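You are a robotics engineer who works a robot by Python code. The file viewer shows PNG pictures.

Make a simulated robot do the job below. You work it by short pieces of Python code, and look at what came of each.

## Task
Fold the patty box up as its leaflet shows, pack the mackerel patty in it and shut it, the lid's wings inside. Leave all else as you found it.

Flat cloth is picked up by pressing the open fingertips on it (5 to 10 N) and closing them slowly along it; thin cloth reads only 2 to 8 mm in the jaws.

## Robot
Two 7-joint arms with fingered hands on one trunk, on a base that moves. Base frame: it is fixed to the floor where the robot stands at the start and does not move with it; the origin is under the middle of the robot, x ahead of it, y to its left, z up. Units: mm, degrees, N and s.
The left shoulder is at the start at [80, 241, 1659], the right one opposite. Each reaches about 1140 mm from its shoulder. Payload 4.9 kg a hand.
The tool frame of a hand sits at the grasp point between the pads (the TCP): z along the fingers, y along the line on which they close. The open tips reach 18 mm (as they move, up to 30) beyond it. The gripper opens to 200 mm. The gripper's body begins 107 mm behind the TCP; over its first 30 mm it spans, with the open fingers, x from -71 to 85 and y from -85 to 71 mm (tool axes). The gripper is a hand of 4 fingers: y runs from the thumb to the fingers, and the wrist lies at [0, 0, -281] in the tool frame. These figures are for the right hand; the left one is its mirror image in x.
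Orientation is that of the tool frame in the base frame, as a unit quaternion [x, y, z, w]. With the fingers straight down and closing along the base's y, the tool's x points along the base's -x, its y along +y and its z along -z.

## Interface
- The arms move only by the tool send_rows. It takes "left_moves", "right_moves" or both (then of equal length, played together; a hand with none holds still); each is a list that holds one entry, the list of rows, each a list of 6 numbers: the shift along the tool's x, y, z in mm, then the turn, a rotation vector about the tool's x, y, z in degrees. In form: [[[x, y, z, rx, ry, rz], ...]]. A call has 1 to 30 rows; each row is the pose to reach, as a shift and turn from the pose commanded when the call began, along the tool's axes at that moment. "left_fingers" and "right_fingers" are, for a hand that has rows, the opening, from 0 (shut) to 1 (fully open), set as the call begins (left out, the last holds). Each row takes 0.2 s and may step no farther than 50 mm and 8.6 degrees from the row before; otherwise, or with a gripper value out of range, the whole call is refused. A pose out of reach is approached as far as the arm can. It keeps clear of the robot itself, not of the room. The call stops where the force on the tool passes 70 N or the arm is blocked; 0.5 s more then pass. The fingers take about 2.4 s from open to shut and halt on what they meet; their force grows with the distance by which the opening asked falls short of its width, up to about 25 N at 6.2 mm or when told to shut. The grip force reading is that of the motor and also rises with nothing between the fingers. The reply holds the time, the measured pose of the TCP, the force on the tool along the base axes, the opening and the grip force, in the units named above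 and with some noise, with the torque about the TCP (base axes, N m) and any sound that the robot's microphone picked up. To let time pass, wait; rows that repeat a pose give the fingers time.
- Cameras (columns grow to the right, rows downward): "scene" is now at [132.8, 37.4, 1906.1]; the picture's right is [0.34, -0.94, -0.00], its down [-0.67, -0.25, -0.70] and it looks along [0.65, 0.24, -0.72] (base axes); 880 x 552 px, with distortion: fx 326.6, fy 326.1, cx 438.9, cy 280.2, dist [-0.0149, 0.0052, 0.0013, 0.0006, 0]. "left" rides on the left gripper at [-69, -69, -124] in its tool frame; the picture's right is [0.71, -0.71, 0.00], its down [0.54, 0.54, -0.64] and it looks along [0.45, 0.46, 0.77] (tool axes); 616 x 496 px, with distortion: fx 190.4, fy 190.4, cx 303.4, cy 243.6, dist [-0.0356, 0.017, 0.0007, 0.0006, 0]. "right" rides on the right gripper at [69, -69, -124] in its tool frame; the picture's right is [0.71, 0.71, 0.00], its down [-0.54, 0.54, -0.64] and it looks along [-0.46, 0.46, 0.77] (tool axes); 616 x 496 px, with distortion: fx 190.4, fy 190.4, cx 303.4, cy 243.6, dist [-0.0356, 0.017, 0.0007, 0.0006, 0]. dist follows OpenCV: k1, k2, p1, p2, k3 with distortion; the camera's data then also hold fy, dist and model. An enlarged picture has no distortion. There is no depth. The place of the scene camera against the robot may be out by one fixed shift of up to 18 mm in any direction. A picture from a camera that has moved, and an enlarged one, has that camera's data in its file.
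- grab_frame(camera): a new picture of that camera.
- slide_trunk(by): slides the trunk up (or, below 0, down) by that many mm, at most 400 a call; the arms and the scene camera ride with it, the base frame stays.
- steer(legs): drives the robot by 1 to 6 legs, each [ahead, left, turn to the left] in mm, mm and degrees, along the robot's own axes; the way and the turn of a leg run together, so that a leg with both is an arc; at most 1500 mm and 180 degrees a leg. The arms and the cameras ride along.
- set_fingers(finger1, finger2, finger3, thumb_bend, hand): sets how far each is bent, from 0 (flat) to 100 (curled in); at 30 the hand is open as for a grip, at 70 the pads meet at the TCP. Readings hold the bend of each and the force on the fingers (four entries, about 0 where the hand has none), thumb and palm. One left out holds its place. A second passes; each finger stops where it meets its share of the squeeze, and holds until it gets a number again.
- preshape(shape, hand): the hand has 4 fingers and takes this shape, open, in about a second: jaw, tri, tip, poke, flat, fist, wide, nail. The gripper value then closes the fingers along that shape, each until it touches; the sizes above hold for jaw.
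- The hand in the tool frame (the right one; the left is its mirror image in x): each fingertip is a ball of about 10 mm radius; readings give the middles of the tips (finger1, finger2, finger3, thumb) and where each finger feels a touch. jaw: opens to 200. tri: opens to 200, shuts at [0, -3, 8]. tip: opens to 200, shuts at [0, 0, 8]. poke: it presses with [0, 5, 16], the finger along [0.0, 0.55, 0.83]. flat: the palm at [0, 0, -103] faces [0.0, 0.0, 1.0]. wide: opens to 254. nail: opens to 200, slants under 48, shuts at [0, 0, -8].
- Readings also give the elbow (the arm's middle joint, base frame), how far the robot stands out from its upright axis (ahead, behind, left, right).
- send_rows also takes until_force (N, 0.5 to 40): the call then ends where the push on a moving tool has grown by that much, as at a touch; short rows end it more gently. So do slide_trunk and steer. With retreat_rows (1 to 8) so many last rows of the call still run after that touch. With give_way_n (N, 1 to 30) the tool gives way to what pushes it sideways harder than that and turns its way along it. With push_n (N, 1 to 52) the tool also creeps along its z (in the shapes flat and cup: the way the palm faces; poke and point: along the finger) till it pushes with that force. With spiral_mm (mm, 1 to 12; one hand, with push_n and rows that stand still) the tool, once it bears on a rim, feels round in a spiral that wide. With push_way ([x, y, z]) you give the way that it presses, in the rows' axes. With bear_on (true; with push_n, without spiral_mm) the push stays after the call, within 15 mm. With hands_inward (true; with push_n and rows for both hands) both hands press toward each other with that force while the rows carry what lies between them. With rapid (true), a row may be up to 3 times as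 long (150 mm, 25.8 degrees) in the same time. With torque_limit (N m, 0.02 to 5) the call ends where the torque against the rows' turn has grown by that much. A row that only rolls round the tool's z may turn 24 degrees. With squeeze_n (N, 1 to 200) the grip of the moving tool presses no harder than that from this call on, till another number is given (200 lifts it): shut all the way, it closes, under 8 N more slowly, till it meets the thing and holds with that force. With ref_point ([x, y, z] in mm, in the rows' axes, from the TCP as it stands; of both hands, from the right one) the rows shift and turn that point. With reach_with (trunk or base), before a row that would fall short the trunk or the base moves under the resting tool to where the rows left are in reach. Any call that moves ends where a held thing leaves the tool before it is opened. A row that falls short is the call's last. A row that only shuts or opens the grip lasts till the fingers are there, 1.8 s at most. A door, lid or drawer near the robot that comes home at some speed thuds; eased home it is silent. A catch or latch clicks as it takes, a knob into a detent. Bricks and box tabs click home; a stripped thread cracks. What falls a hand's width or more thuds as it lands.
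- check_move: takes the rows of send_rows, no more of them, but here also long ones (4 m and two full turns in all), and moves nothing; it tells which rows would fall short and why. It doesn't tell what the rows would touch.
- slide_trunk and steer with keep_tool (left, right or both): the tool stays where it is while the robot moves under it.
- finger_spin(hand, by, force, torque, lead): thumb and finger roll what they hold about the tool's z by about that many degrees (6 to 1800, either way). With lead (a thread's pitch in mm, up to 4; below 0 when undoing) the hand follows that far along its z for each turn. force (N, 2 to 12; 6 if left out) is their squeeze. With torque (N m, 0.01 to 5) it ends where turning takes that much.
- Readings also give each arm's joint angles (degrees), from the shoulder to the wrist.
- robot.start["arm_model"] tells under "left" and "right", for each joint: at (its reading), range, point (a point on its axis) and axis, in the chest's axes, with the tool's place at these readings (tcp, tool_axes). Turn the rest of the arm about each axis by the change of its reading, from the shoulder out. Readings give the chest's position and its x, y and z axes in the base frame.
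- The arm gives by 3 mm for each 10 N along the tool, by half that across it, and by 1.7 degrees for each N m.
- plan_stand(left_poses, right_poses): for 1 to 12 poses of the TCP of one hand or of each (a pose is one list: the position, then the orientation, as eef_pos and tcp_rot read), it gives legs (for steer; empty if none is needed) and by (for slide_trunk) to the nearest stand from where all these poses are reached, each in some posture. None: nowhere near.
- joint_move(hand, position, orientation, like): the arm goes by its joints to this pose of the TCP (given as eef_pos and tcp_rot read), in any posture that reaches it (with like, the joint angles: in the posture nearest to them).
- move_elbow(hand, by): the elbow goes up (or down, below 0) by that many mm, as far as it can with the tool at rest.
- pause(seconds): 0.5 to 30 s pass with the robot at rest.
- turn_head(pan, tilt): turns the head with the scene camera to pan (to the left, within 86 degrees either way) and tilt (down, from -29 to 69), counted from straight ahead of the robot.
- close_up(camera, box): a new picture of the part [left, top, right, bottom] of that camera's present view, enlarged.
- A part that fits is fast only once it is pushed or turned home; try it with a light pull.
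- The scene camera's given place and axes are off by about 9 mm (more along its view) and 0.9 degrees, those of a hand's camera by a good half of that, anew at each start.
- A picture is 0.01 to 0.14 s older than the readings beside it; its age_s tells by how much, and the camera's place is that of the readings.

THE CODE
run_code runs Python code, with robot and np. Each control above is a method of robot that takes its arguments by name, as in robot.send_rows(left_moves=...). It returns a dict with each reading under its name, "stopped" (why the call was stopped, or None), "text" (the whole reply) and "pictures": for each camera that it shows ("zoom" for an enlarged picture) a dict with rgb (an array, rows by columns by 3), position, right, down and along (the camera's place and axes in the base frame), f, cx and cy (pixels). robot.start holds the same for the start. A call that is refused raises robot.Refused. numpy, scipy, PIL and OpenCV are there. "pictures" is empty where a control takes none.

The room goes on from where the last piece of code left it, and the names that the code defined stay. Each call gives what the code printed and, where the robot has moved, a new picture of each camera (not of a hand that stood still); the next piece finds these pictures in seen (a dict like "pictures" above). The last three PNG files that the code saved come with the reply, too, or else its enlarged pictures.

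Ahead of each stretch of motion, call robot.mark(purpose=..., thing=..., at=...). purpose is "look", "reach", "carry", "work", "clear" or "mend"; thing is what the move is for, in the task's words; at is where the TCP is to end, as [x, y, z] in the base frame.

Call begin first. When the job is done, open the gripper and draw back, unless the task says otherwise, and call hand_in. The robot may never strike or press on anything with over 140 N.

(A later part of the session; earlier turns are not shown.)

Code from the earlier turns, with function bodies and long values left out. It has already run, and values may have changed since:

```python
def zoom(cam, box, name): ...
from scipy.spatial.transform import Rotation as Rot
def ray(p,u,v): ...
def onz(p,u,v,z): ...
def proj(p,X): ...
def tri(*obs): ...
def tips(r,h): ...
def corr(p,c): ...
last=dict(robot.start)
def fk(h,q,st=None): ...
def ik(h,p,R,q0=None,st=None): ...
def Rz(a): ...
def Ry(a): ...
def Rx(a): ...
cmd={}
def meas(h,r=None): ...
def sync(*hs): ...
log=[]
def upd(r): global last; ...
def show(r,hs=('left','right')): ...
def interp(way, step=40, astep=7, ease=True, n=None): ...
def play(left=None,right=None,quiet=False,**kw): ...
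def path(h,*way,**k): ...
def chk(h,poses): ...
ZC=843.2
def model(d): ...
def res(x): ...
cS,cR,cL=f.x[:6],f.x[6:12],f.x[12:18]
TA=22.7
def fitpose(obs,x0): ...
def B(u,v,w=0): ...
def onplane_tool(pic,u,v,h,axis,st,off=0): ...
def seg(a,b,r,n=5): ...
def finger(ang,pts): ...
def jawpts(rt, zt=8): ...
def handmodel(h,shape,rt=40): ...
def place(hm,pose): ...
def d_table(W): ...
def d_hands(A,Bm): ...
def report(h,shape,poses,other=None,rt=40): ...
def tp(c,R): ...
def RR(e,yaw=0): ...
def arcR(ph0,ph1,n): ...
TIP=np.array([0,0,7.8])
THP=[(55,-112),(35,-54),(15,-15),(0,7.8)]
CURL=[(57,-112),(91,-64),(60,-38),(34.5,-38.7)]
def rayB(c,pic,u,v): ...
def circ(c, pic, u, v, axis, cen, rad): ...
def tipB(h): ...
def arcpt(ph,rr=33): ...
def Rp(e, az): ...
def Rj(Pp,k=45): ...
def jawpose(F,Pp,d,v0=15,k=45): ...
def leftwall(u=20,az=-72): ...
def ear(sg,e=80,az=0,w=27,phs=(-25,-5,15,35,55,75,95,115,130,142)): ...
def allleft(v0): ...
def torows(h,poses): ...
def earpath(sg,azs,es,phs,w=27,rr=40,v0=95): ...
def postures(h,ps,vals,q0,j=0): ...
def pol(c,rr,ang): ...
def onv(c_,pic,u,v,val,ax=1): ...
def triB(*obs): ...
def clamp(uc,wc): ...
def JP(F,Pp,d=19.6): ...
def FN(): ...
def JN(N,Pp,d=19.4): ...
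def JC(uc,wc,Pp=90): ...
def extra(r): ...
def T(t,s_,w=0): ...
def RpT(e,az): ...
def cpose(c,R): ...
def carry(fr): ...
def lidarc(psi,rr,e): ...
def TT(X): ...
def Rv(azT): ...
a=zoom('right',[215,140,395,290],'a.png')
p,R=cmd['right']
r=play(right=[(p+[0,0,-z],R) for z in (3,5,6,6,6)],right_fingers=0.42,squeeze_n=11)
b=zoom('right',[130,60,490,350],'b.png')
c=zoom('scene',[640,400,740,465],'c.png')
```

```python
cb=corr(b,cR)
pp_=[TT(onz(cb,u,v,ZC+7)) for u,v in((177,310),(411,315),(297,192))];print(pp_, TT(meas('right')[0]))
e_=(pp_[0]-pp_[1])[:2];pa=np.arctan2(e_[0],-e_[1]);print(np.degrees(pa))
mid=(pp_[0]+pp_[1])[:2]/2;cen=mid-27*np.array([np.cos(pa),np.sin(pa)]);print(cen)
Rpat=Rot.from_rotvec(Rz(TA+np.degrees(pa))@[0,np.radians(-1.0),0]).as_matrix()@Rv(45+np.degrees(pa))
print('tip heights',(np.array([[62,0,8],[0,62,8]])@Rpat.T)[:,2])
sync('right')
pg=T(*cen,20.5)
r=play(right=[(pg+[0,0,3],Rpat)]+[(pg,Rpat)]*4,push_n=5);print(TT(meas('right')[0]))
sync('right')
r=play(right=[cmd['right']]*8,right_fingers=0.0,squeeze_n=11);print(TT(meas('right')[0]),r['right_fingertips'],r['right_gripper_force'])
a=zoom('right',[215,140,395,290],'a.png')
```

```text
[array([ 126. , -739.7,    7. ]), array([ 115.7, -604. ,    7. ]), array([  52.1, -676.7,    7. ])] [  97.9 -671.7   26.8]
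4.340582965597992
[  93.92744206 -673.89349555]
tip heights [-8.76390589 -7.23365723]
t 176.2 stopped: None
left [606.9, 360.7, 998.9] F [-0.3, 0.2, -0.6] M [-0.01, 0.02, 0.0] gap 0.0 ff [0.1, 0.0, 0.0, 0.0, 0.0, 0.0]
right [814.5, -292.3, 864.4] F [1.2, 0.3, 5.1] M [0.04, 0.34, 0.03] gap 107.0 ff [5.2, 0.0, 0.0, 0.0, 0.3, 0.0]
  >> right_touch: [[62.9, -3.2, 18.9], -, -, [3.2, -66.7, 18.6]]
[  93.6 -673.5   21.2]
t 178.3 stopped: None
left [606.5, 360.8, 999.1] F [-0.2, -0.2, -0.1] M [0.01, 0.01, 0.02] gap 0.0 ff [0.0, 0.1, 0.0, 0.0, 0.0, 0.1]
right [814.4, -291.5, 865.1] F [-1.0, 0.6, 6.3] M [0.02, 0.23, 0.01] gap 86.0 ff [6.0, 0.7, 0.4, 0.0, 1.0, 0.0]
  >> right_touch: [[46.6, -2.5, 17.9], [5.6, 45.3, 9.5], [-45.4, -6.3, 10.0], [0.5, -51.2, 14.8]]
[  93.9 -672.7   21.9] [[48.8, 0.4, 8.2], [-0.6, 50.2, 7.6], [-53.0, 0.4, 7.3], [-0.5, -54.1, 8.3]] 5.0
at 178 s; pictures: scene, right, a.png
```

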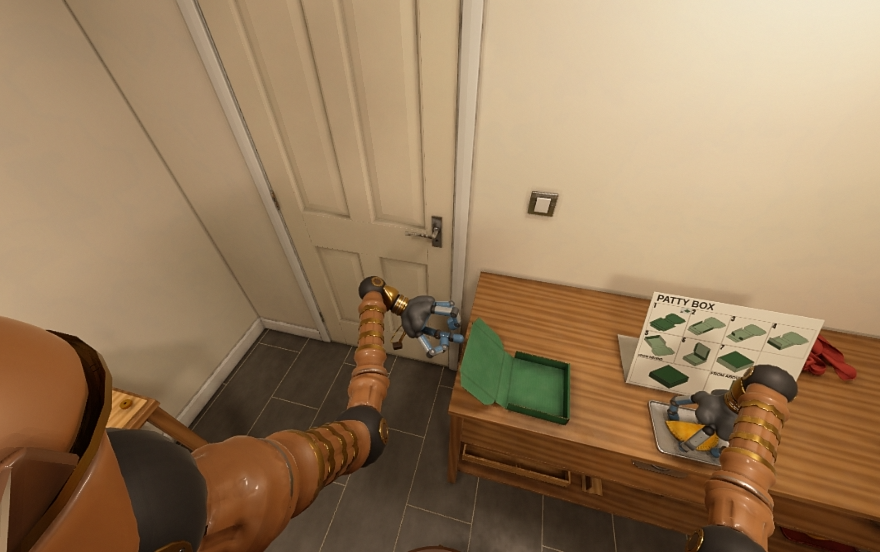

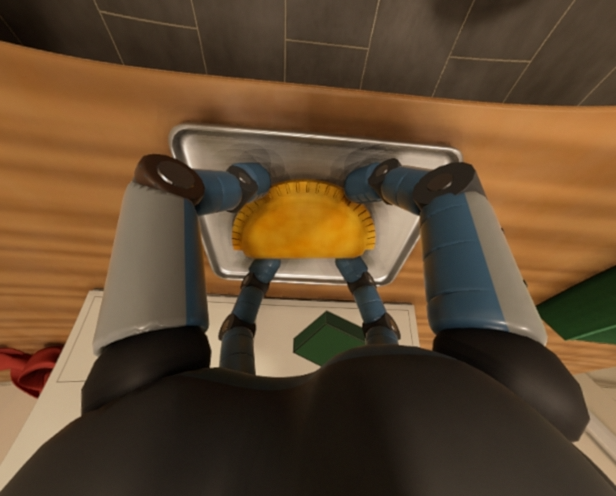

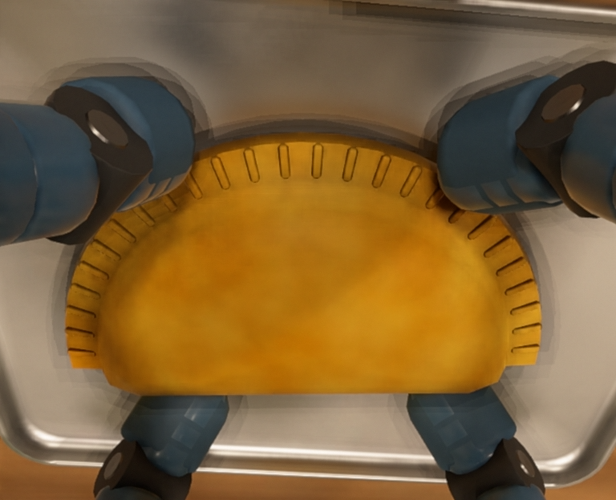

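```python
p,R=cmd['right']
R2=Rot.from_rotvec(Rz(TA+np.degrees(pa))@[np.radians(0.8),0,0]).as_matrix()@R
p2=p+[0,0,-1.8]
r=play(right=[(p2,R2)]*3);print(TT(meas('right')[0]),r['right_fingertips'],r['right_gripper_force'])
r=play(right=[(p2,R2)]*6,right_fingers=0.0,squeeze_n=17);print(TT(meas('right')[0]),r['right_fingertips'],r['right_gripper_force'])
a=zoom('right',[215,140,395,290],'a.png')
```

```text
t 179.1 stopped: None
left [606.5, 360.8, 999.0] F [0.0, -0.6, 0.0] M [-0.02, 0.01, 0.02] gap 0.0 ff [0.1, 0.0, 0.0, 0.0, 0.0, 0.0]
right [814.8, -291.6, 864.7] F [-1.7, 0.1, 8.5] M [-0.33, 0.16, -0.03] gap 84.2 ff [4.2, 3.1, 2.5, 0.1, 9.2, 0.0]
  >> right_touch: [[41.5, -1.3, 13.1], [5.0, 42.3, 9.4], [-45.5, -5.4, 8.5], [-0.8, -53.0, 15.4]]
[  94.2 -673.    21.5] [[48.8, 0.4, 8.2], [-1.5, 49.0, 7.8], [-50.7, 1.6, 6.8], [0.9, -52.3, 8.4]] 5.0
t 180.4 stopped: None
left [606.5, 360.9, 999.1] F [0.0, -0.9, -0.4] M [0.02, 0.03, -0.03] gap 0.0 ff [0.0, 0.0, 0.0, 0.0, 0.0, 0.0]
right [814.8, -291.5, 864.7] F [-0.5, -0.5, 8.2] M [-0.35, 0.23, -0.02] gap 84.6 ff [4.3, 3.6, 3.2, 0.0, 9.7, 0.0]
  >> right_touch: [[42.3, -0.3, 12.8], [5.0, 42.8, 9.3], [-44.7, -5.2, 9.4], [0.4, -53.3, 16.0]]
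[  94.2 -672.9   21.5] [[48.8, 0.4, 8.2], [-1.5, 49.0, 7.8], [-49.9, 0.2, 7.4], [0.9, -52.3, 8.4]] 4.8
at 180 s; pictures: scene, a.png
```

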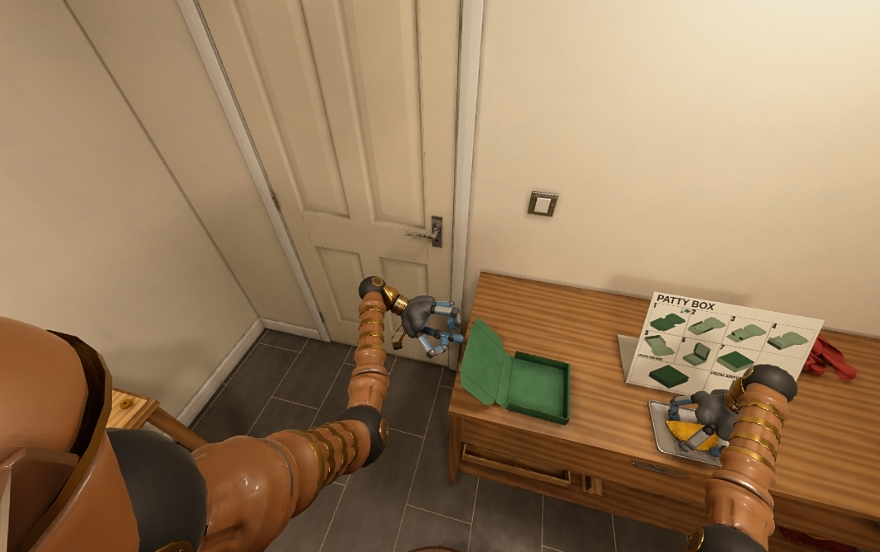

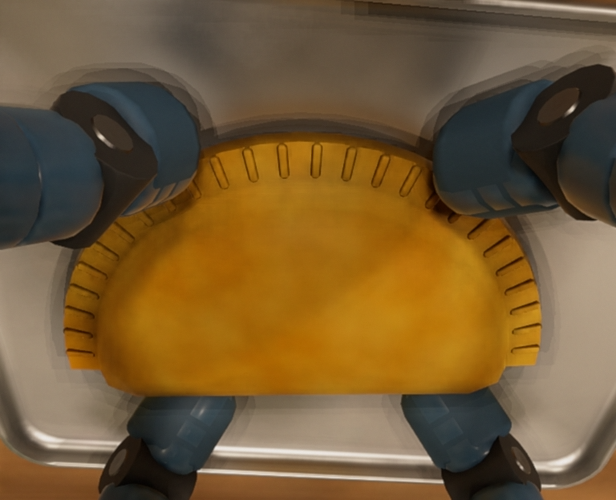

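```python
p,R=cmd['right']
r=play(right=[(p+[0,0,z],R) for z in (2,4,6,8,11,14,14)]);print(TT(meas('right')[0]),r['right_fingertips'],r['right_gripper_force'])
a=zoom('right',[215,140,395,290],'a.png')
c=zoom('scene',[640,400,740,465],'c.png')
```

```text
t 182.3 stopped: None
left [606.7, 360.5, 999.1] F [-0.1, 0.2, -0.3] M [-0.02, -0.01, -0.01] gap 0.0 ff [0.0, 0.0, 0.1, 0.1, 0.0, 0.0]
right [813.6, -292.3, 873.4] F [0.9, -1.3, 2.8] M [-0.05, 0.0, 0.01] gap 71.7 ff [1.2, 0.6, 0.8, 0.0, 0.9, 0.0]
  >> right_touch: [[32.9, 6.1, 16.1], [6.1, 32.1, 10.1], [-35.4, -4.7, 9.1], [-2.1, -40.2, 14.1]]
[  92.8 -673.2   30.2] [[35.2, 0.1, 5.0], [0.4, 37.3, 5.7], [-40.4, 0.6, 5.6], [0.1, -44.6, 7.9]] 5.3
at 182 s; pictures: scene, right, a.png, c.png
```

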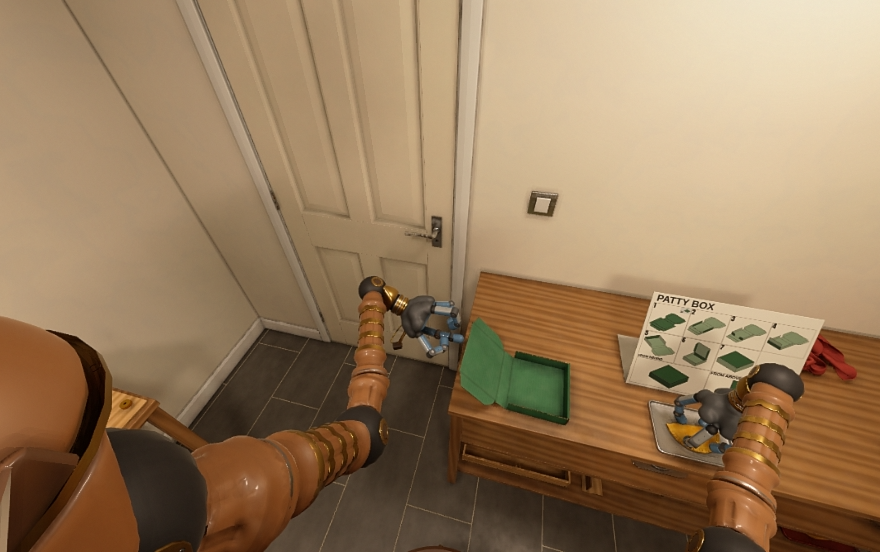

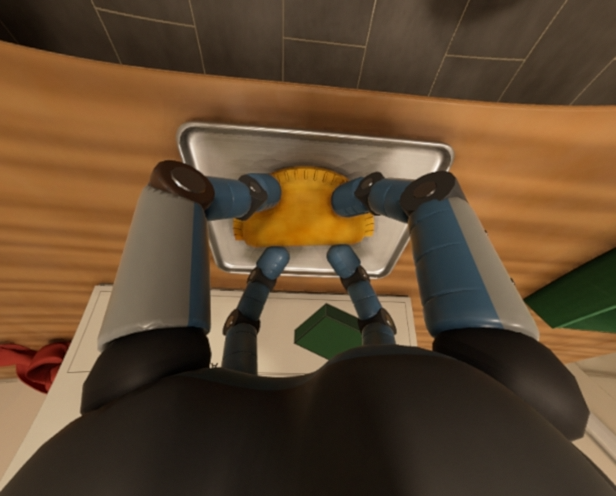

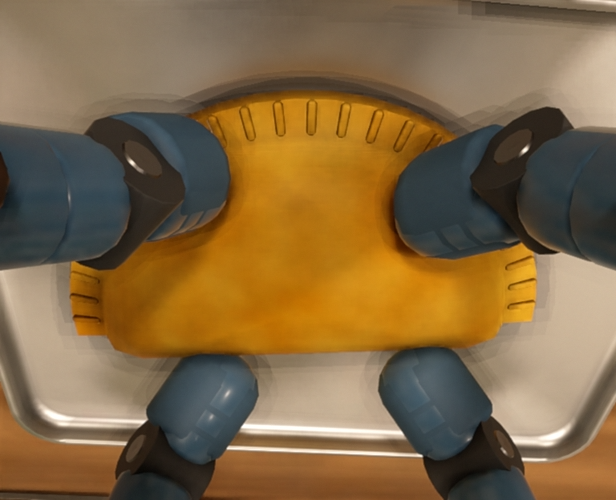

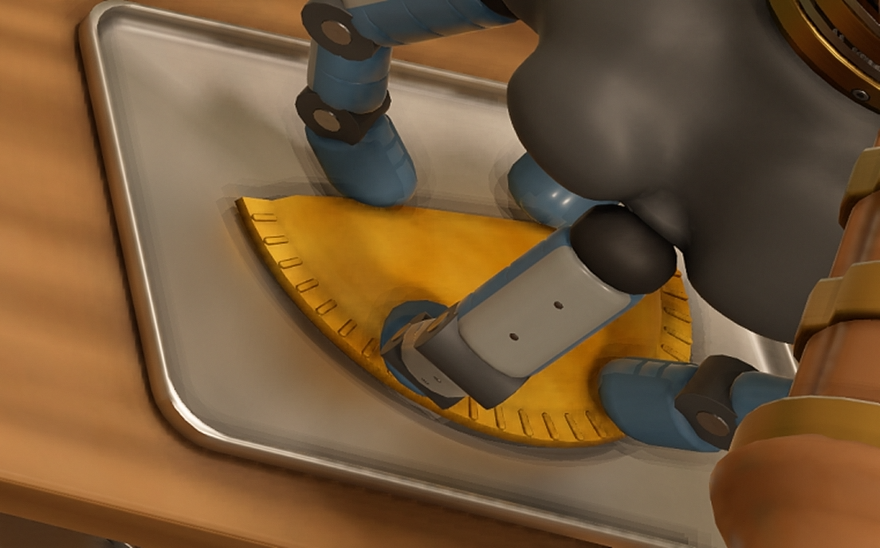

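```python
ca=corr(a,cR)
pp_=[TT(onz(ca,u,v,ZC+7)) for u,v in((77,334),(533,322),(305,93))];print(pp_, TT(meas('right')[0]))
mid=(pp_[0]+pp_[1])[:2]/2;e_=(pp_[0]-pp_[1])[:2];pa=np.arctan2(e_[0],-e_[1]);print(mid,np.degrees(pa))
cen=mid-24*np.array([np.cos(pa),np.sin(pa)]);print(cen)
sync('right');p,R=cmd['right']
R4=Rv(45+np.degrees(pa))
r=play(right=[(p+[0,0,1],R),(T(*cen,31),R4),(T(*cen,31),R4),(T(*cen,26),R4),(T(*cen,22),R4)],right_fingers=0.42,squeeze_n=200)
tgt=np.array([107.,-667.])
r=play(right=path('right',(T(*tgt,22),Rv(45)),step=5),right_fingers=0.36);print(r['right_fingertips'])
b=zoom('right',[130,60,490,350],'b.png')
```

```text
[array([ 123.2, -742.3,    7. ]), array([ 109.5, -604.7,    7. ]), array([  46.5, -678.4,    7. ])] [  92.8 -673.2   30.2]
[ 116.35 -673.5 ] 5.685855808887867
[  92.46807861 -675.87777851]
t 183.7 stopped: None
left [606.9, 360.5, 999.0] F [1.1, 0.3, 0.0] M [0.01, 0.0, 0.02] gap 0.0 ff [0.0, 0.0, 0.0, 0.0, 0.0, 0.0]
right [814.8, -293.8, 864.9] F [-0.1, 0.1, 0.3] M [0.0, -0.02, 0.01] gap 105.8 ff [0.0, 0.0, 0.1, 0.0, 0.0, 0.0]
t 185.1 stopped: None
left [606.7, 360.4, 999.0] F [0.2, -0.4, 0.0] M [0.0, -0.01, -0.01] gap 0.0 ff [0.0, 0.1, 0.0, 0.0, 0.0, 0.0]
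right [823.8, -281.6, 865.8] F [-1.2, -1.1, 2.4] M [-0.04, 0.11, 0.02] gap 84.9 ff [1.9, 0.1, 0.5, 0.1, 2.1, 0.1]
  >> right_touch: [[45.9, 2.1, 14.8], -, [-40.9, -5.7, 7.8], [0.1, -45.7, 13.7]]
[[49.7, 0.0, 6.8], [0.3, 47.3, 6.2], [-47.1, 0.9, 6.8], [0.6, -51.6, 7.4]]
at 185 s; pictures: scene, right, b.png
```

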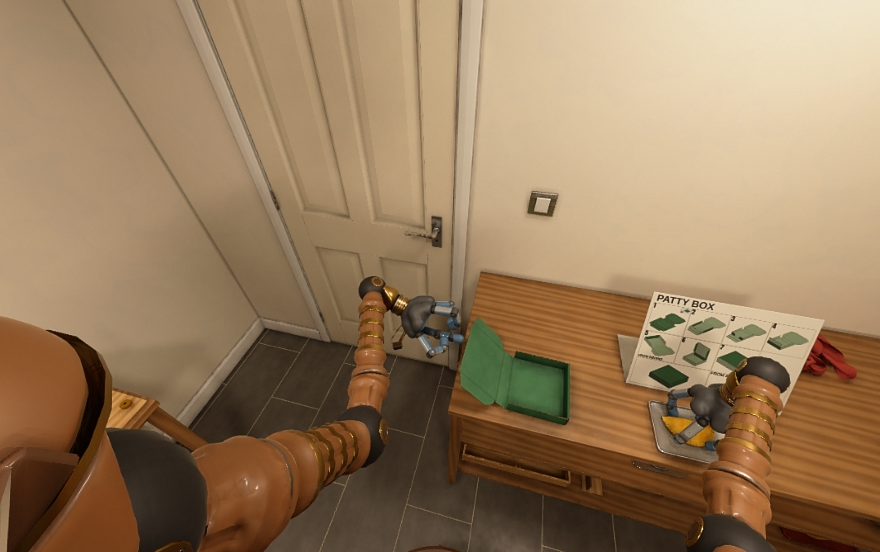

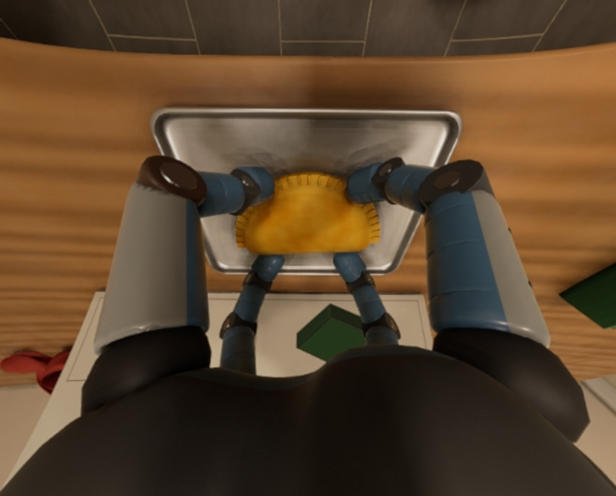

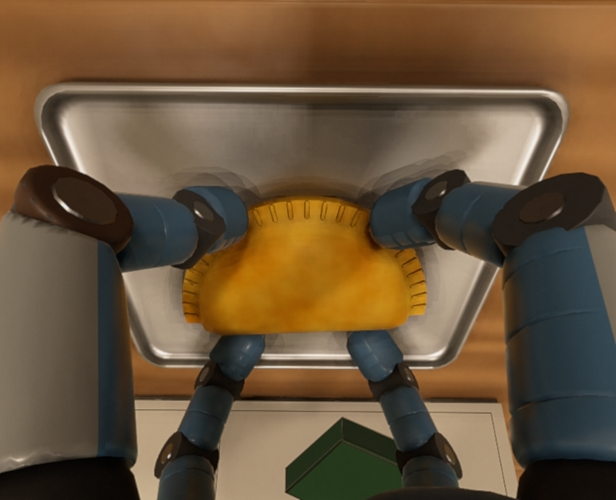

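```python
r=robot.grab_frame(camera='scene')
from PIL import Image
Image.fromarray(r['pictures']['scene']['rgb']).resize((1760,1104),Image.LANCZOS).save('s.png')
r2=robot.grab_frame(camera='right')
Image.fromarray(r2['pictures']['right']['rgb']).resize((1232,992),Image.LANCZOS).save('r.png')
z=robot.close_up(camera='scene',box=[620,380,760,480])
Image.fromarray(z['pictures']['zoom']['rgb']).save('z.png')
print(r['text'])
```

```text
taken
at 185 s; pictures: s.png, r.png, z.png
```

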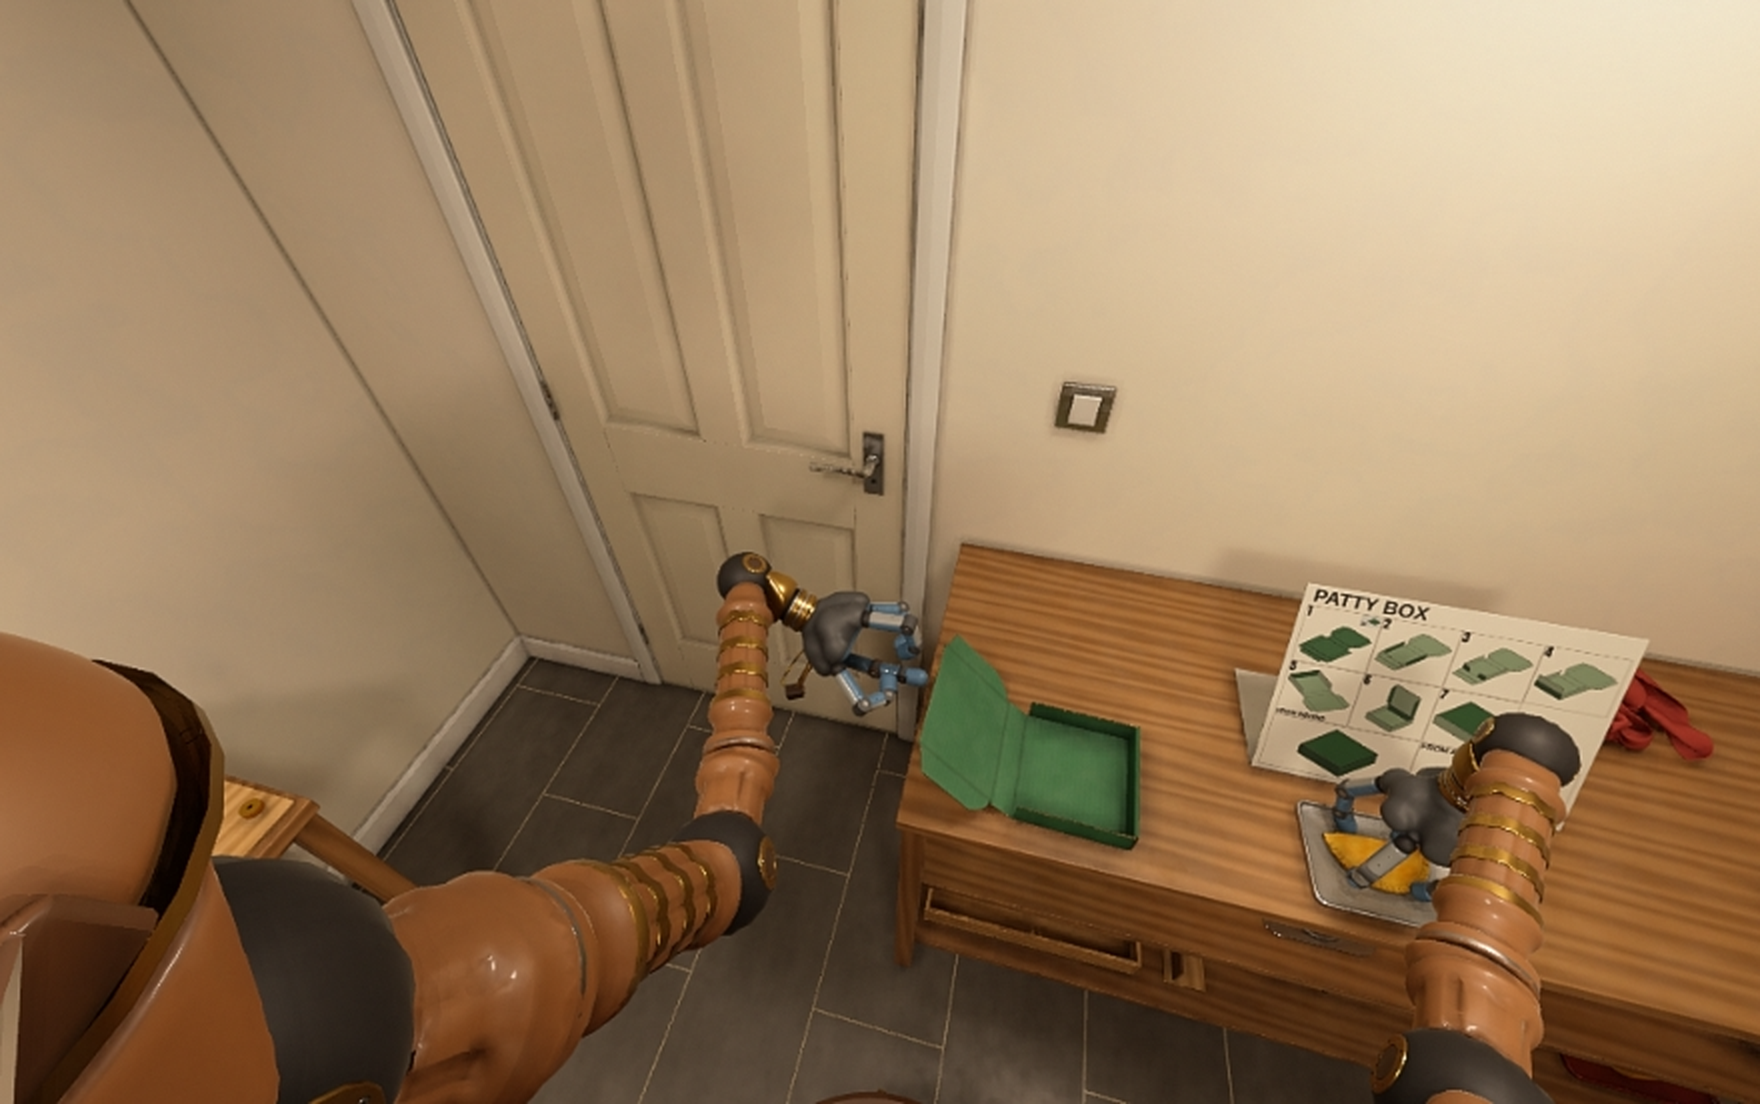

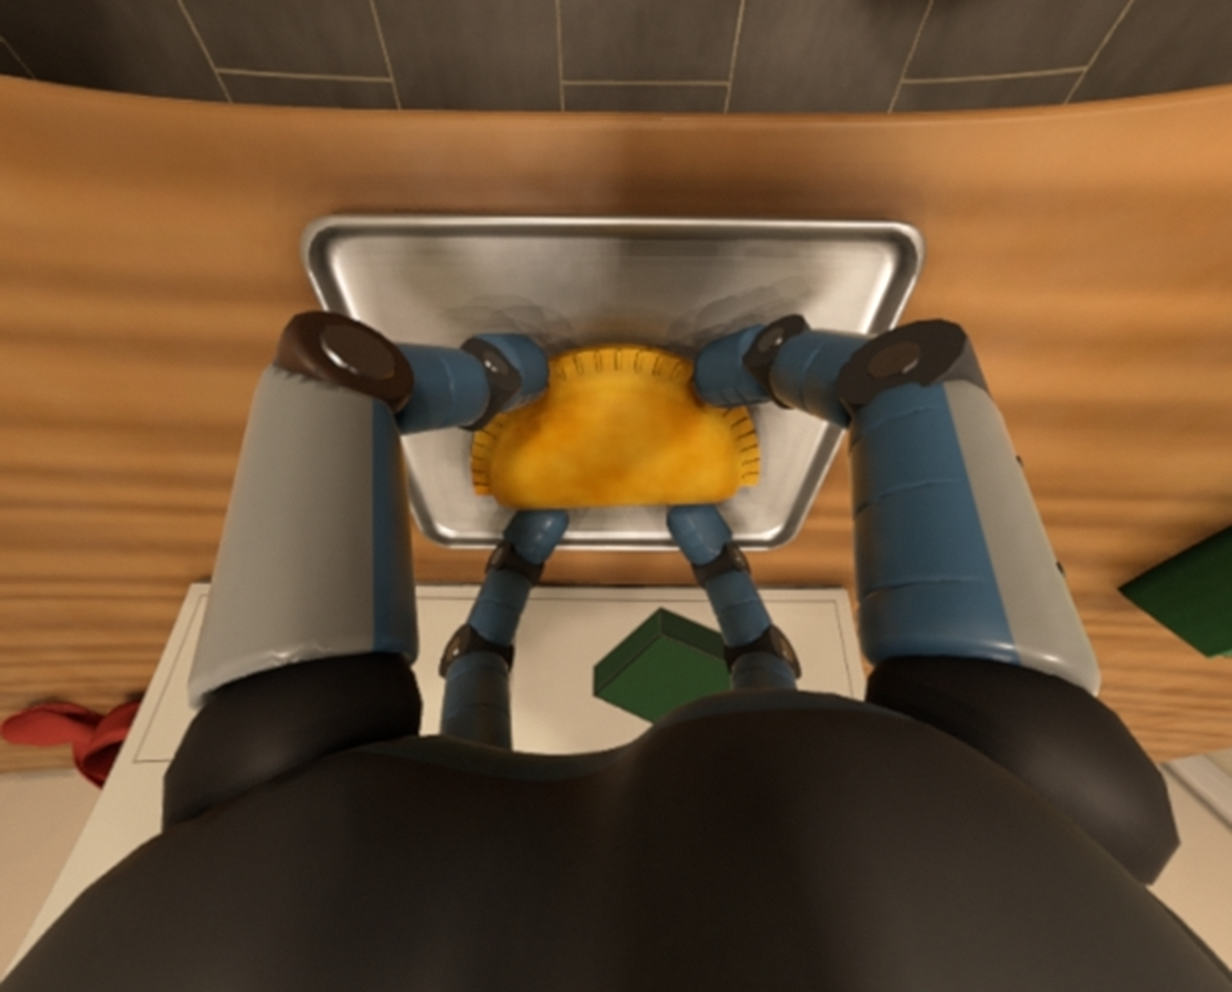

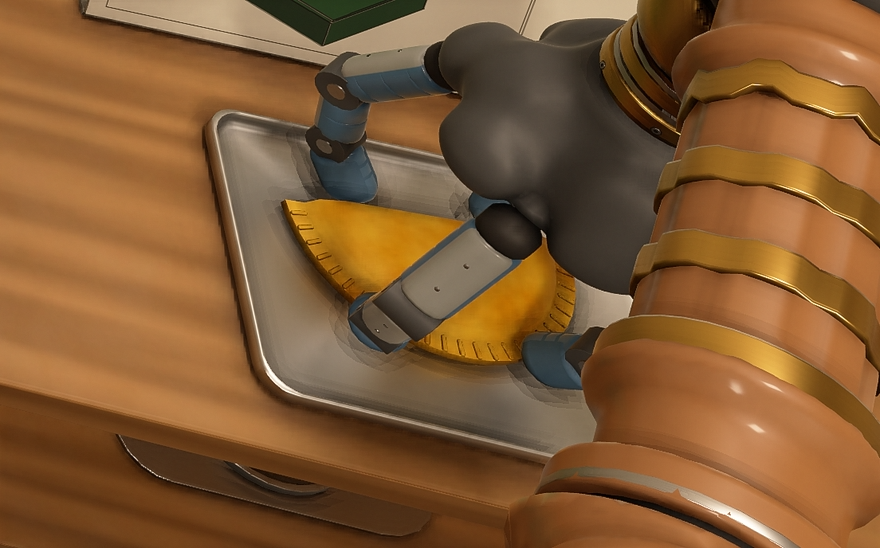

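```python
z=zoom('scene',[620,285,830,400],'z.png')
print(last['text'])
print(last.keys())
```

```text
time: 185.1
left_eef_pos: [606.7, 360.4, 999.0]
left_tcp_rot: [0.828, 0.135, 0.088, 0.537]
left_ft_force: [0.2, -0.4, 0.0]
left_moment: [0.0, -0.01, -0.01]
left_finger_gap: 0.0
left_gripper_force: 0.1
left_shape: poke
left_bend: [75.0, 75.0, 75.0, 82.0]
left_finger forces: [0.0, 0.1, 0.0, 0.0, 0.0, 0.0]
left_fingertips: [[-34.7, 0.6, -38.1], [0.3, 34.0, -37.9], [35.5, 0.5, -38.0], [0.0, -0.9, 7.9]]
left_joint angles: [-2.8, 24.1, 31.4, 70.4, 52.2, -112.7, -99.6]
left_elbow: [212.1, 324.5, 1145.5]
right_eef_pos: [823.8, -281.6, 865.8]
right_tcp_rot: [0.191, 0.982, 0.0, -0.001]
right_ft_force: [-1.2, -1.1, 2.4]
right_moment: [-0.04, 0.11, 0.02]
right_finger_gap: 84.9
right_gripper_force: 1.8
right_shape: wide
right_bend: [54.0, 56.0, 55.0, 53.0]
right_finger forces: [1.9, 0.1, 0.5, 0.1, 2.1, 0.1]
right_fingertips: [[49.7, 0.0, 6.8], [0.3, 47.3, 6.2], [-47.1, 0.9, 6.8], [0.6, -51.6, 7.4]]
right_touch: [[45.9, 2.1, 14.8], -, [-40.9, -5.7, 7.8], [0.1, -45.7, 13.7]]
right_joint angles: [24.5, 30.9, -3.1, 61.1, 1.6, -91.8, -73.3]
right_elbow: [406.2, -241.7, 1176.3]
right joints allow a turn about the tool's z of: [270.0, -110.0]
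trunk travel left (down, up): [-558.0, 282.0]
robot x, y, heading: [-0.2, 0.8, 16.6]
stands out: [793.0, 300.0, 492.0, 590.0]
chest position: [6.4, 1.3, 1541.2]
chest axes: [[0.9587, 0.2843, -0.0043], [-0.2843, 0.9587, 0.0005], [0.0042, 0.0007, 1.0]]
head pan, tilt: [20.1, 45.6]
dict_keys(['stopped', 'text', 'time', 'left_eef_pos', 'left_tcp_rot', 'left_ft_force', 'left_moment', 'left_finger_gap', 'left_gripper_force', 'left_shape', 'left_bend', 'left_finger forces', 'left_fingertips', 'left_joint angles', 'left_elbow', 'right_eef_pos', 'right_tcp_rot', 'right_ft_force', 'right_moment', 'right_finger_gap', 'right_gripper_force', 'right_shape', 'right_bend', 'right_finger forces', 'right_fingertips', 'right_joint angles', 'right_elbow', 'trunk travel left (down, up)', 'robot x, y, heading', 'stands out', 'chest position', 'chest axes', 'head pan, tilt', 'pictures', 'arm_model', "left joints allow a turn about the tool's z of", 'left_touch', 'stopped in row 14 (left hand)', 'left_still pressing with', "right joints allow a turn about the tool's z of", 'right_touch', 'left_mean force', 'right_mean force', 'right_still pressing with', 'left hand out of reach, approached as far as the arm can', 'stopped in row 3 (right hand)', 'stopped in row 5 (right hand)', 'heard', 'stopped in row 9 (left hand)', 'stopped in row 6 (right hand)', 'stopped in row 4 (right hand)'])
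at 185 s; pictures: z.png
```

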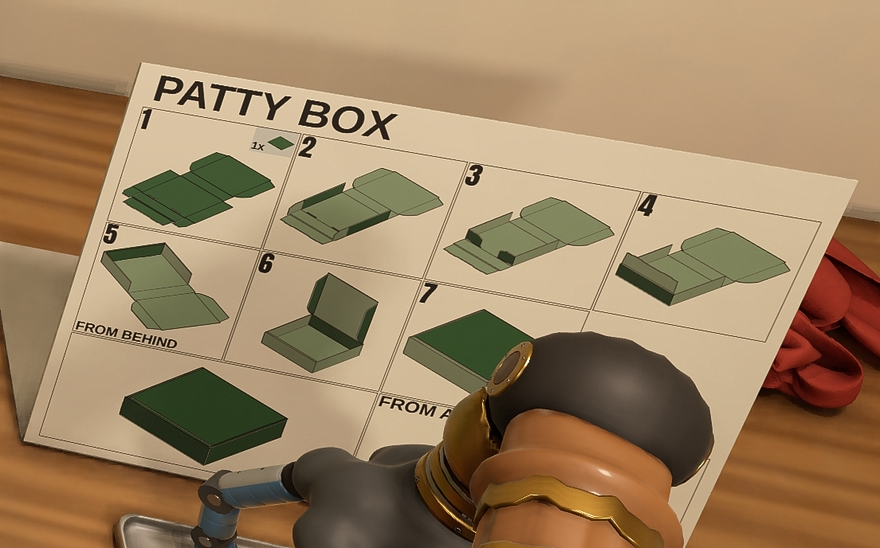

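```python
import re,ast
rowsd=[]
for tx in log:
    d={l.split(':')[0]:l.split(':',1)[1].strip() for l in tx.split('\n') if ':' in l}
    for h in('left','right'):
        if h+'_bend' in d and h+'_fingertips' in d:
            b=ast.literal_eval(d[h+'_bend']);tp_=np.array(ast.literal_eval(d[h+'_fingertips']));ff=ast.literal_eval(d[h+'_finger forces'])
            dirs=np.array([[1 if h=='right' else -1,0],[0,1],[-1 if h=='right' else 1,0],[0,-1]])
            for i in range(4):
                rowsd.append((d[h+'_shape'],b[i],float(tp_[i,:2]@dirs[i]),tp_[i,2],ff[i if i<3 else 4],i))
from collections import defaultdict
D=defaultdict(list)
for s_,b,rt_,z_,f_,i in rowsd:
    if f_<0.4: D[(s_,b)].append((rt_,z_))
for k in sorted(D): print(k,np.round(np.median(D[k],0),1),len(D[k]))
print(CURL,THP,TIP)
print([ (i,l) for i,tx in enumerate(log[-30:]) for l in tx.split('\n') if l.startswith('right_touch')])
```

```text
('fingers', 11.0) [136.9  -9.2] 8
('fingers', 32.0) [105.    7.8] 2
('fingers', 33.0) [103.1   9.1] 10
('fingers', 37.0) [91.  13.4] 1
('fingers', 49.0) [58.1 15.4] 1
('fingers', 68.0) [15.1  7.9] 19
('jaw', 30.0) [109.5   7.7] 36
('jaw', 31.0) [106.8   8.7] 3
('jaw', 32.0) [104.7  10.3] 1
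('jaw', 58.0) [39.9  8.1] 23
('jaw', 62.0) [30.2  7.9] 5
('jaw', 63.0) [27.1  8.4] 29
('jaw', 65.0) [24.4  6.6] 3
('jaw', 69.0) [16.7  3.4] 2
('jaw', 70.0) [8.8 9.2] 28
('poke', 75.0) [ 34.3 -38.4] 208
('poke', 76.0) [ 31.8 -37.3] 2
('poke', 79.0) [-0.2  8.2] 10
('poke', 80.0) [-0.2  8.2] 6
('poke', 81.0) [0.  8.2] 5
('poke', 82.0) [0.9 7.9] 23
('poke', 83.0) [-0.4  7.8] 2
('poke', 85.0) [-4.7  5.1] 1
('wide', 0.0) [135.6 -10.1] 1
('wide', 12.0) [136.2  -8. ] 1
('wide', 13.0) [135.8  -8.1] 2
('wide', 48.0) [64.   7.9] 12
('wide', 49.0) [63.   7.7] 18
('wide', 56.0) [43.4  5.6] 2
('wide', 60.0) [35.3  8. ] 4
('wide', 61.0) [31.4  7.6] 8
[(57, -112), (91, -64), (60, -38), (34.5, -38.7)] [(55, -112), (35, -54), (15, -15), (0, 7.8)] [0.  0.  7.8]
[(0, 'right_touch: [[93.2, -1.4, -22.7], -, -, [-2.0, -9.6, 16.3]]'), (3, 'right_touch: [-, -, -, [7.0, -64.8, -27.1]]'), (4, 'right_touch: [[6.0, -0.9, 7.9], [-1.5, 6.2, 8.2], [-6.5, 1.5, 7.1], [2.1, -5.0, 8.0]]'), (5, 'right_touch: [[5.2, -0.4, 8.3], [-0.4, 5.3, 7.7], [-6.4, -0.4, 7.1], [0.7, -5.2, 7.5]]'), (6, 'right_touch: [[5.5, -0.6, 8.3], [0.6, 5.6, 8.1], [-5.3, 0.1, 6.9], [0.2, -4.8, 7.9]]'), (7, 'right_touch: [[5.7, 0.6, 8.1], [0.7, 5.2, 8.3], [-5.1, -0.3, 7.4], [0.0, -5.1, 8.2]]'), (8, 'right_touch: [[6.0, -0.4, 8.1], [-0.2, 5.4, 8.5], [-4.9, -0.6, 7.3], [0.0, -5.5, 7.3]]'), (9, 'right_touch: [[6.0, -1.5, 7.4], [-0.4, 5.5, 9.3], [-4.8, -0.5, 6.5], [0.0, -4.8, 8.4]]'), (10, 'right_touch: [[5.9, -0.6, 8.1], [-0.6, 5.4, 8.5], [-4.6, 0.0, 6.7], [0.1, -4.1, 7.8]]'), (14, 'right_touch: [-, [-0.3, 64.4, 19.6], -, -]'), (15, 'right_touch: [[44.8, 1.2, 12.7], [5.6, 43.5, 9.8], [-42.6, -5.8, 9.9], [-1.0, -45.2, 13.1]]'), (16, 'right_touch: [-, [5.9, 28.3, 14.9], [-31.8, -6.2, 14.8], -]'), (18, 'right_touch: [-, -, [-61.7, -1.9, 20.0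], -]'), (19, 'right_touch: [[63.3, -2.0, 19.0], [2.5, 63.3, 20.2], [-62.4, -1.3, 19.2], -]'), (20, 'right_touch: [[44.5, 2.4, 17.4], [2.2, 37.5, 10.4], [-38.3, -2.1, 11.1], [-2.7, -44.4, 13.9]]'), (21, 'right_touch: [[44.2, -0.4, 18.1], [-2.0, 31.7, 11.5], [-31.3, 0.5, 13.3], [-5.0, -39.2, 13.3]]'), (23, 'right_touch: [[62.9, -3.2, 18.9], -, -, [3.2, -66.7, 18.6]]'), (24, 'right_touch: [[46.6, -2.5, 17.9], [5.6, 45.3, 9.5], [-45.4, -6.3, 10.0], [0.5, -51.2, 14.8]]'), (25, 'right_touch: [[41.5, -1.3, 13.1], [5.0, 42.3, 9.4], [-45.5, -5.4, 8.5], [-0.8, -53.0, 15.4]]'), (26, 'right_touch: [[42.3, -0.3, 12.8], [5.0, 42.8, 9.3], [-44.7, -5.2, 9.4], [0.4, -53.3, 16.0]]'), (27, 'right_touch: [[32.9, 6.1, 16.1], [6.1, 32.1, 10.1], [-35.4, -4.7, 9.1], [-2.1, -40.2, 14.1]]'), (29, 'right_touch: [[45.9, 2.1, 14.8], -, [-40.9, -5.7, 7.8], [0.1, -45.7, 13.7]]')]
at 185 s; pictures: none, as the robot has not moved
```

```python
zA=zoom('right',[130,140,330,300],'a.png')
zB=zoom('right',[300,140,500,300],'b.png')
zC=zoom('right',[200,230,420,360],'c.png')
print(zA['rgb'].shape,zC['rgb'].shape)
for i in (15,16,20,21,24,25,26,27):
    d={l.split(':')[0]:l.split(':',1)[1].strip() for l in log[-30:][i].split('\n') if ':' in l}
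    print(i,d['right_eef_pos'],d['right_ft_force'],d['right_finger forces'],d['right_fingertips'],d.get('right_touch'),d['right_gripper_force'],sep='\n   ')
```

```text
(500, 616, 3) (500, 616, 3)
15
   [821.9, -281.9, 865.5]
   [0.3, 0.0, 0.9]
   [1.5, 1.7, 0.9, 0.0, 1.2, 0.0]
   [[50.5, 0.5, 7.8], [-1.2, 49.0, 8.1], [-48.3, 0.8, 7.5], [0.1, -51.8, 8.1]]
   [[44.8, 1.2, 12.7], [5.6, 43.5, 9.8], [-42.6, -5.8, 9.9], [-1.0, -45.2, 13.1]]
   8.3
16
   [822.2, -283.6, 880.9]
   [-0.3, 0.6, 3.1]
   [0.1, 1.1, 1.1, 0.0, 0.1, 0.0]
   [[33.7, 0.6, 5.4], [0.1, 32.4, 4.1], [-34.0, 0.4, 3.3], [-0.3, -39.5, 4.9]]
   [-, [5.9, 28.3, 14.9], [-31.8, -6.2, 14.8], -]
   6.9
20
   [817.9, -288.7, 867.4]
   [0.6, 1.4, 7.5]
   [15.4, 12.7, 11.0, 0.1, 14.1, 0.1]
   [[46.1, -2.7, 6.2], [-2.4, 42.5, 6.1], [-41.7, 3.3, 6.1], [-0.3, -45.7, 6.2]]
   [[44.5, 2.4, 17.4], [2.2, 37.5, 10.4], [-38.3, -2.1, 11.1], [-2.7, -44.4, 13.9]]
   19.7
21
   [817.5, -289.0, 875.7]
   [-0.4, 1.0, 2.6]
   [13.2, 10.0, 9.1, 0.1, 8.3, 0.1]
   [[44.8, -5.2, 7.2], [-6.5, 35.6, 4.2], [-35.9, 5.2, 3.1], [0.0, -39.1, 3.8]]
   [[44.2, -0.4, 18.1], [-2.0, 31.7, 11.5], [-31.3, 0.5, 13.3], [-5.0, -39.2, 13.3]]
   20.6
24
   [814.4, -291.5, 865.1]
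   [-1.0, 0.6, 6.3]
   [6.0, 0.7, 0.4, 0.0, 1.0, 0.0]
   [[48.8, 0.4, 8.2], [-0.6, 50.2, 7.6], [-53.0, 0.4, 7.3], [-0.5, -54.1, 8.3]]
   [[46.6, -2.5, 17.9], [5.6, 45.3, 9.5], [-45.4, -6.3, 10.0], [0.5, -51.2, 14.8]]
   5.0
25
   [814.8, -291.6, 864.7]
   [-1.7, 0.1, 8.5]
   [4.2, 3.1, 2.5, 0.1, 9.2, 0.0]
   [[48.8, 0.4, 8.2], [-1.5, 49.0, 7.8], [-50.7, 1.6, 6.8], [0.9, -52.3, 8.4]]
   [[41.5, -1.3, 13.1], [5.0, 42.3, 9.4], [-45.5, -5.4, 8.5], [-0.8, -53.0, 15.4]]
   5.0
26
   [814.8, -291.5, 864.7]
   [-0.5, -0.5, 8.2]
   [4.3, 3.6, 3.2, 0.0, 9.7, 0.0]
   [[48.8, 0.4, 8.2], [-1.5, 49.0, 7.8], [-49.9, 0.2, 7.4], [0.9, -52.3, 8.4]]
   [[42.3, -0.3, 12.8], [5.0, 42.8, 9.3], [-44.7, -5.2, 9.4], [0.4, -53.3, 16.0]]
   4.8
27
   [813.6, -292.3, 873.4]
   [0.9, -1.3, 2.8]
   [1.2, 0.6, 0.8, 0.0, 0.9, 0.0]
   [[35.2, 0.1, 5.0], [0.4, 37.3, 5.7], [-40.4, 0.6, 5.6], [0.1, -44.6, 7.9]]
   [[32.9, 6.1, 16.1], [6.1, 32.1, 10.1], [-35.4, -4.7, 9.1], [-2.1, -40.2, 14.1]]
   5.3
at 185 s; pictures: a.png, b.png, c.png
```

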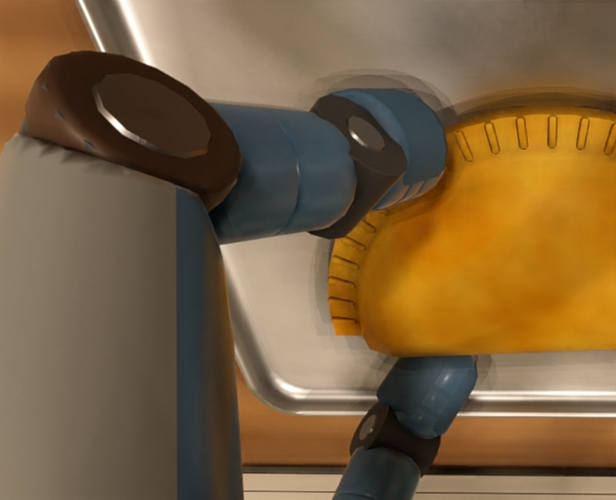

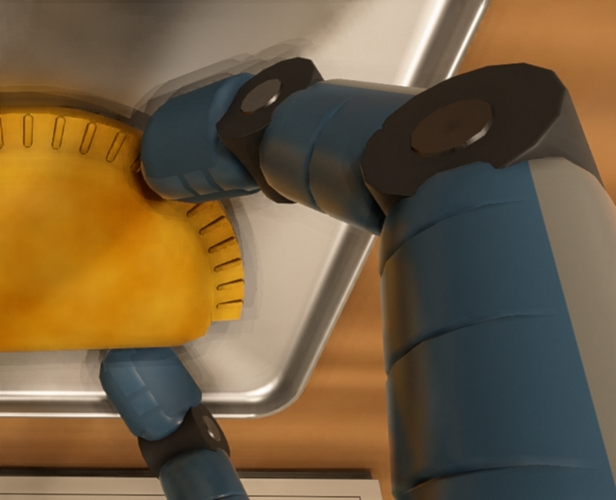

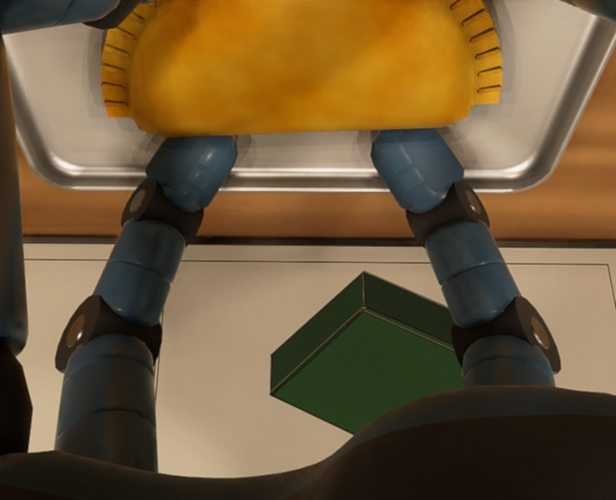

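```python
pH,RH=meas('right')
def tray_(pic,u,v):
    o,d=ray(corr(pic,cR),u,v);return RH.T@(o-pH),RH.T@d
def onpl(pic,u,v,ax,val):
    o,d=tray_(pic,u,v);return (o+d*(val-o[ax])/d[ax]).round(1)
for off in(9,11,13):
    print('off',off)
    print(' th PIP',onpl(zA,153,115,0,off),'DIP',onpl(zA,366,133,0,off))
    print(' f1 PIP',onpl(zB,452,127,1,-off),'DIP',onpl(zB,262,95,1,-off))
    print(' f3 PIP',onpl(zC,77,330,1,-off),'DIP',onpl(zC,135,204,1,-off))
    print(' f2 PIP',onpl(zC,538,330,0,off),'DIP',onpl(zC,476,206,0,off))
# patty outline
pic=corr(r2['pictures']['right'],cR)
for n,(p_,u,v,w) in dict(cL=(zC,107,117,4),cR=(zC,500,102,4),apex=(zA,565,108,6),bL=(zC,160,136,17),bR=(zC,440,127,17)).items():
    print(n,TT(onz(corr(p_,cR),u,v,844.1+w)))
print(TT(pH))
```

```text
off 9
 th PIP [  9.  -84.2 -46.1] DIP [  9.  -59.5  -8.9]
 f1 PIP [ 85.8  -9.  -53.8] DIP [ 73.4  -9.  -16. ]
 f3 PIP [-76.7  -9.  -53. ] DIP [-63.2  -9.  -15.9]
 f2 PIP [  9.   98.3 -44.6] DIP [ 9.  82.4 -5.2]
off 11
 th PIP [ 11.  -83.6 -48.8] DIP [ 11.  -59.8 -12.9]
 f1 PIP [ 85.2 -11.  -56.2] DIP [ 73.2 -11.  -19.7]
 f3 PIP [-71.7 -11.  -55.5] DIP [-58.8 -11.  -19.6]
 f2 PIP [ 11.   92.6 -47.4] DIP [11.  77.2 -9.4]
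off 13
 th PIP [ 13.  -83.  -51.5] DIP [ 13.  -60.1 -16.9]
 f1 PIP [ 84.5 -13.  -58.7] DIP [ 73.  -13.  -23.5]
 f3 PIP [-66.8 -13.  -58. ] DIP [-54.3 -13.  -23.4]
 f2 PIP [ 13.   86.9 -50.2] DIP [ 13.   72.  -13.5]
cL [ 137.1 -734.5    4.9]
cR [ 129.1 -594.5    4.9]
apex [  61.5 -661.2    6.9]
bL [ 134.1 -712.3   17.9]
bR [ 129.3 -618.3   17.9]
[ 106.4 -667.2   22.6]
at 185 s; pictures: none, as the robot has not moved
```

```python
sync('right')
p0,R0=cmd['right']
AZ=3.0
Rpin=RpT(80.5,AZ)
thumbT=T(61.1,-671.5,0.9+9.3)
hover=thumbT-Rpin@np.array([0,-3,3])+[0,0,52]
p1=p0+Rz(TA)@[7,0,0]
way=interp([(p1,R0),(p1+[0,0,22],R0),(hover,Rpin)],step=25,astep=7)
print(len(way),hover);chk('right',[(p1,R0)]+way)
robot.mark(purpose='mend',thing='mackerel patty',at=[float(x) for x in hover])
r=play(right=[((p0+p1)/2,R0),(p1,R0)],quiet=True);show(r,('right',))
r=play(right=way,right_fingers=1.0,quiet=True);show(r,('right',));extra(r)
r=upd(robot.set_fingers(hand='right',finger2=35,thumb_bend=73))
print(r['right_bend'],r['right_fingertips'],r['right_joint angles'],r['stopped'])
```

```text
9 [ 785.92298075 -301.93705593  908.85399962]
every row is in reach
right fingertips at the last pose, as now bent (base frame): [[767.0, -256.0, 901.0], [830.0, -281.0, 910.0], [808.0, -343.0, 901.0], [743.0, -323.0, 892.0]]
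t 185.9 stopped: None
right [831.2, -278.5, 866.3] F [-1.8, -1.5, 3.1] M [-0.09, 0.12, -0.01] gap 84.3 ff [1.3, 0.0, 0.0, 0.0, 2.4, 0.0]
  >> right_touch: [[47.3, 0.9, 15.1], -, -, [0.3, -46.0, 15.4]]
t 188.1 stopped: None
right [789.2, -302.4, 906.8] F [-0.1, 0.0, -0.1] M [0.0, 0.01, 0.01] gap 253.6 ff [0.0, 0.0, 0.1, 0.0, 0.0, 0.0]
[]
[11.0, 33.0, 11.0, 34.0] [[137.8, 0.2, -9.4], [0.1, 101.0, 8.3], [-137.5, -0.3, -8.5], [0.4, -65.0, 16.2]] [22.1, 20.4, 7.2, 82.6, 3.5, -95.1, -37.4] None
at 189 s; pictures: scene, right
```

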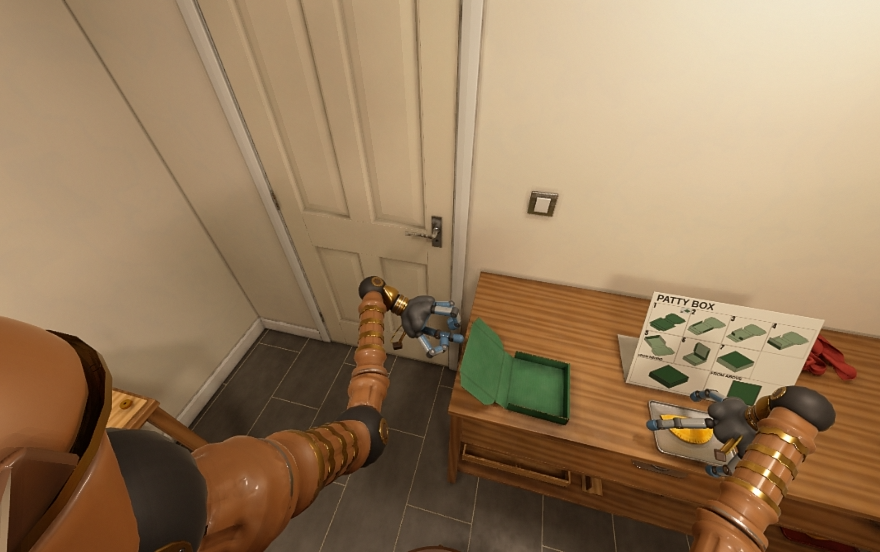

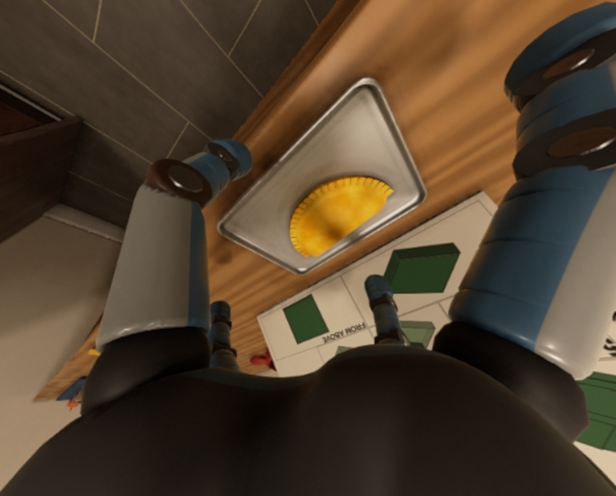

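```python
r=upd(robot.pause(seconds=0.5))
print(r['right_bend'],r['right_fingertips'],r['right_eef_pos'],r['right_tcp_rot'])
print([TT(x) for x in tips(r,'right')])
zA=zoom('right',[250,140,430,285],'a.png')
zS=zoom('scene',[635,385,755,480],'b.png')
```

```text
[11.0, 35.0, 11.0, 65.0] [[137.8, 0.2, -9.4], [-0.2, 96.1, 8.6], [-137.5, -0.3, -8.5], [0.2, -35.2, 15.6]] [788.9, -302.6, 906.8] [0.532, 0.843, 0.071, 0.045]
[array([  58. , -535.6,   72.9]), array([ 162.1, -668.7,   71.2]), array([  71. , -810.5,   72. ]), array([  34. , -674.5,   42.3])]
at 190 s; pictures: scene, right, a.png, b.png
```

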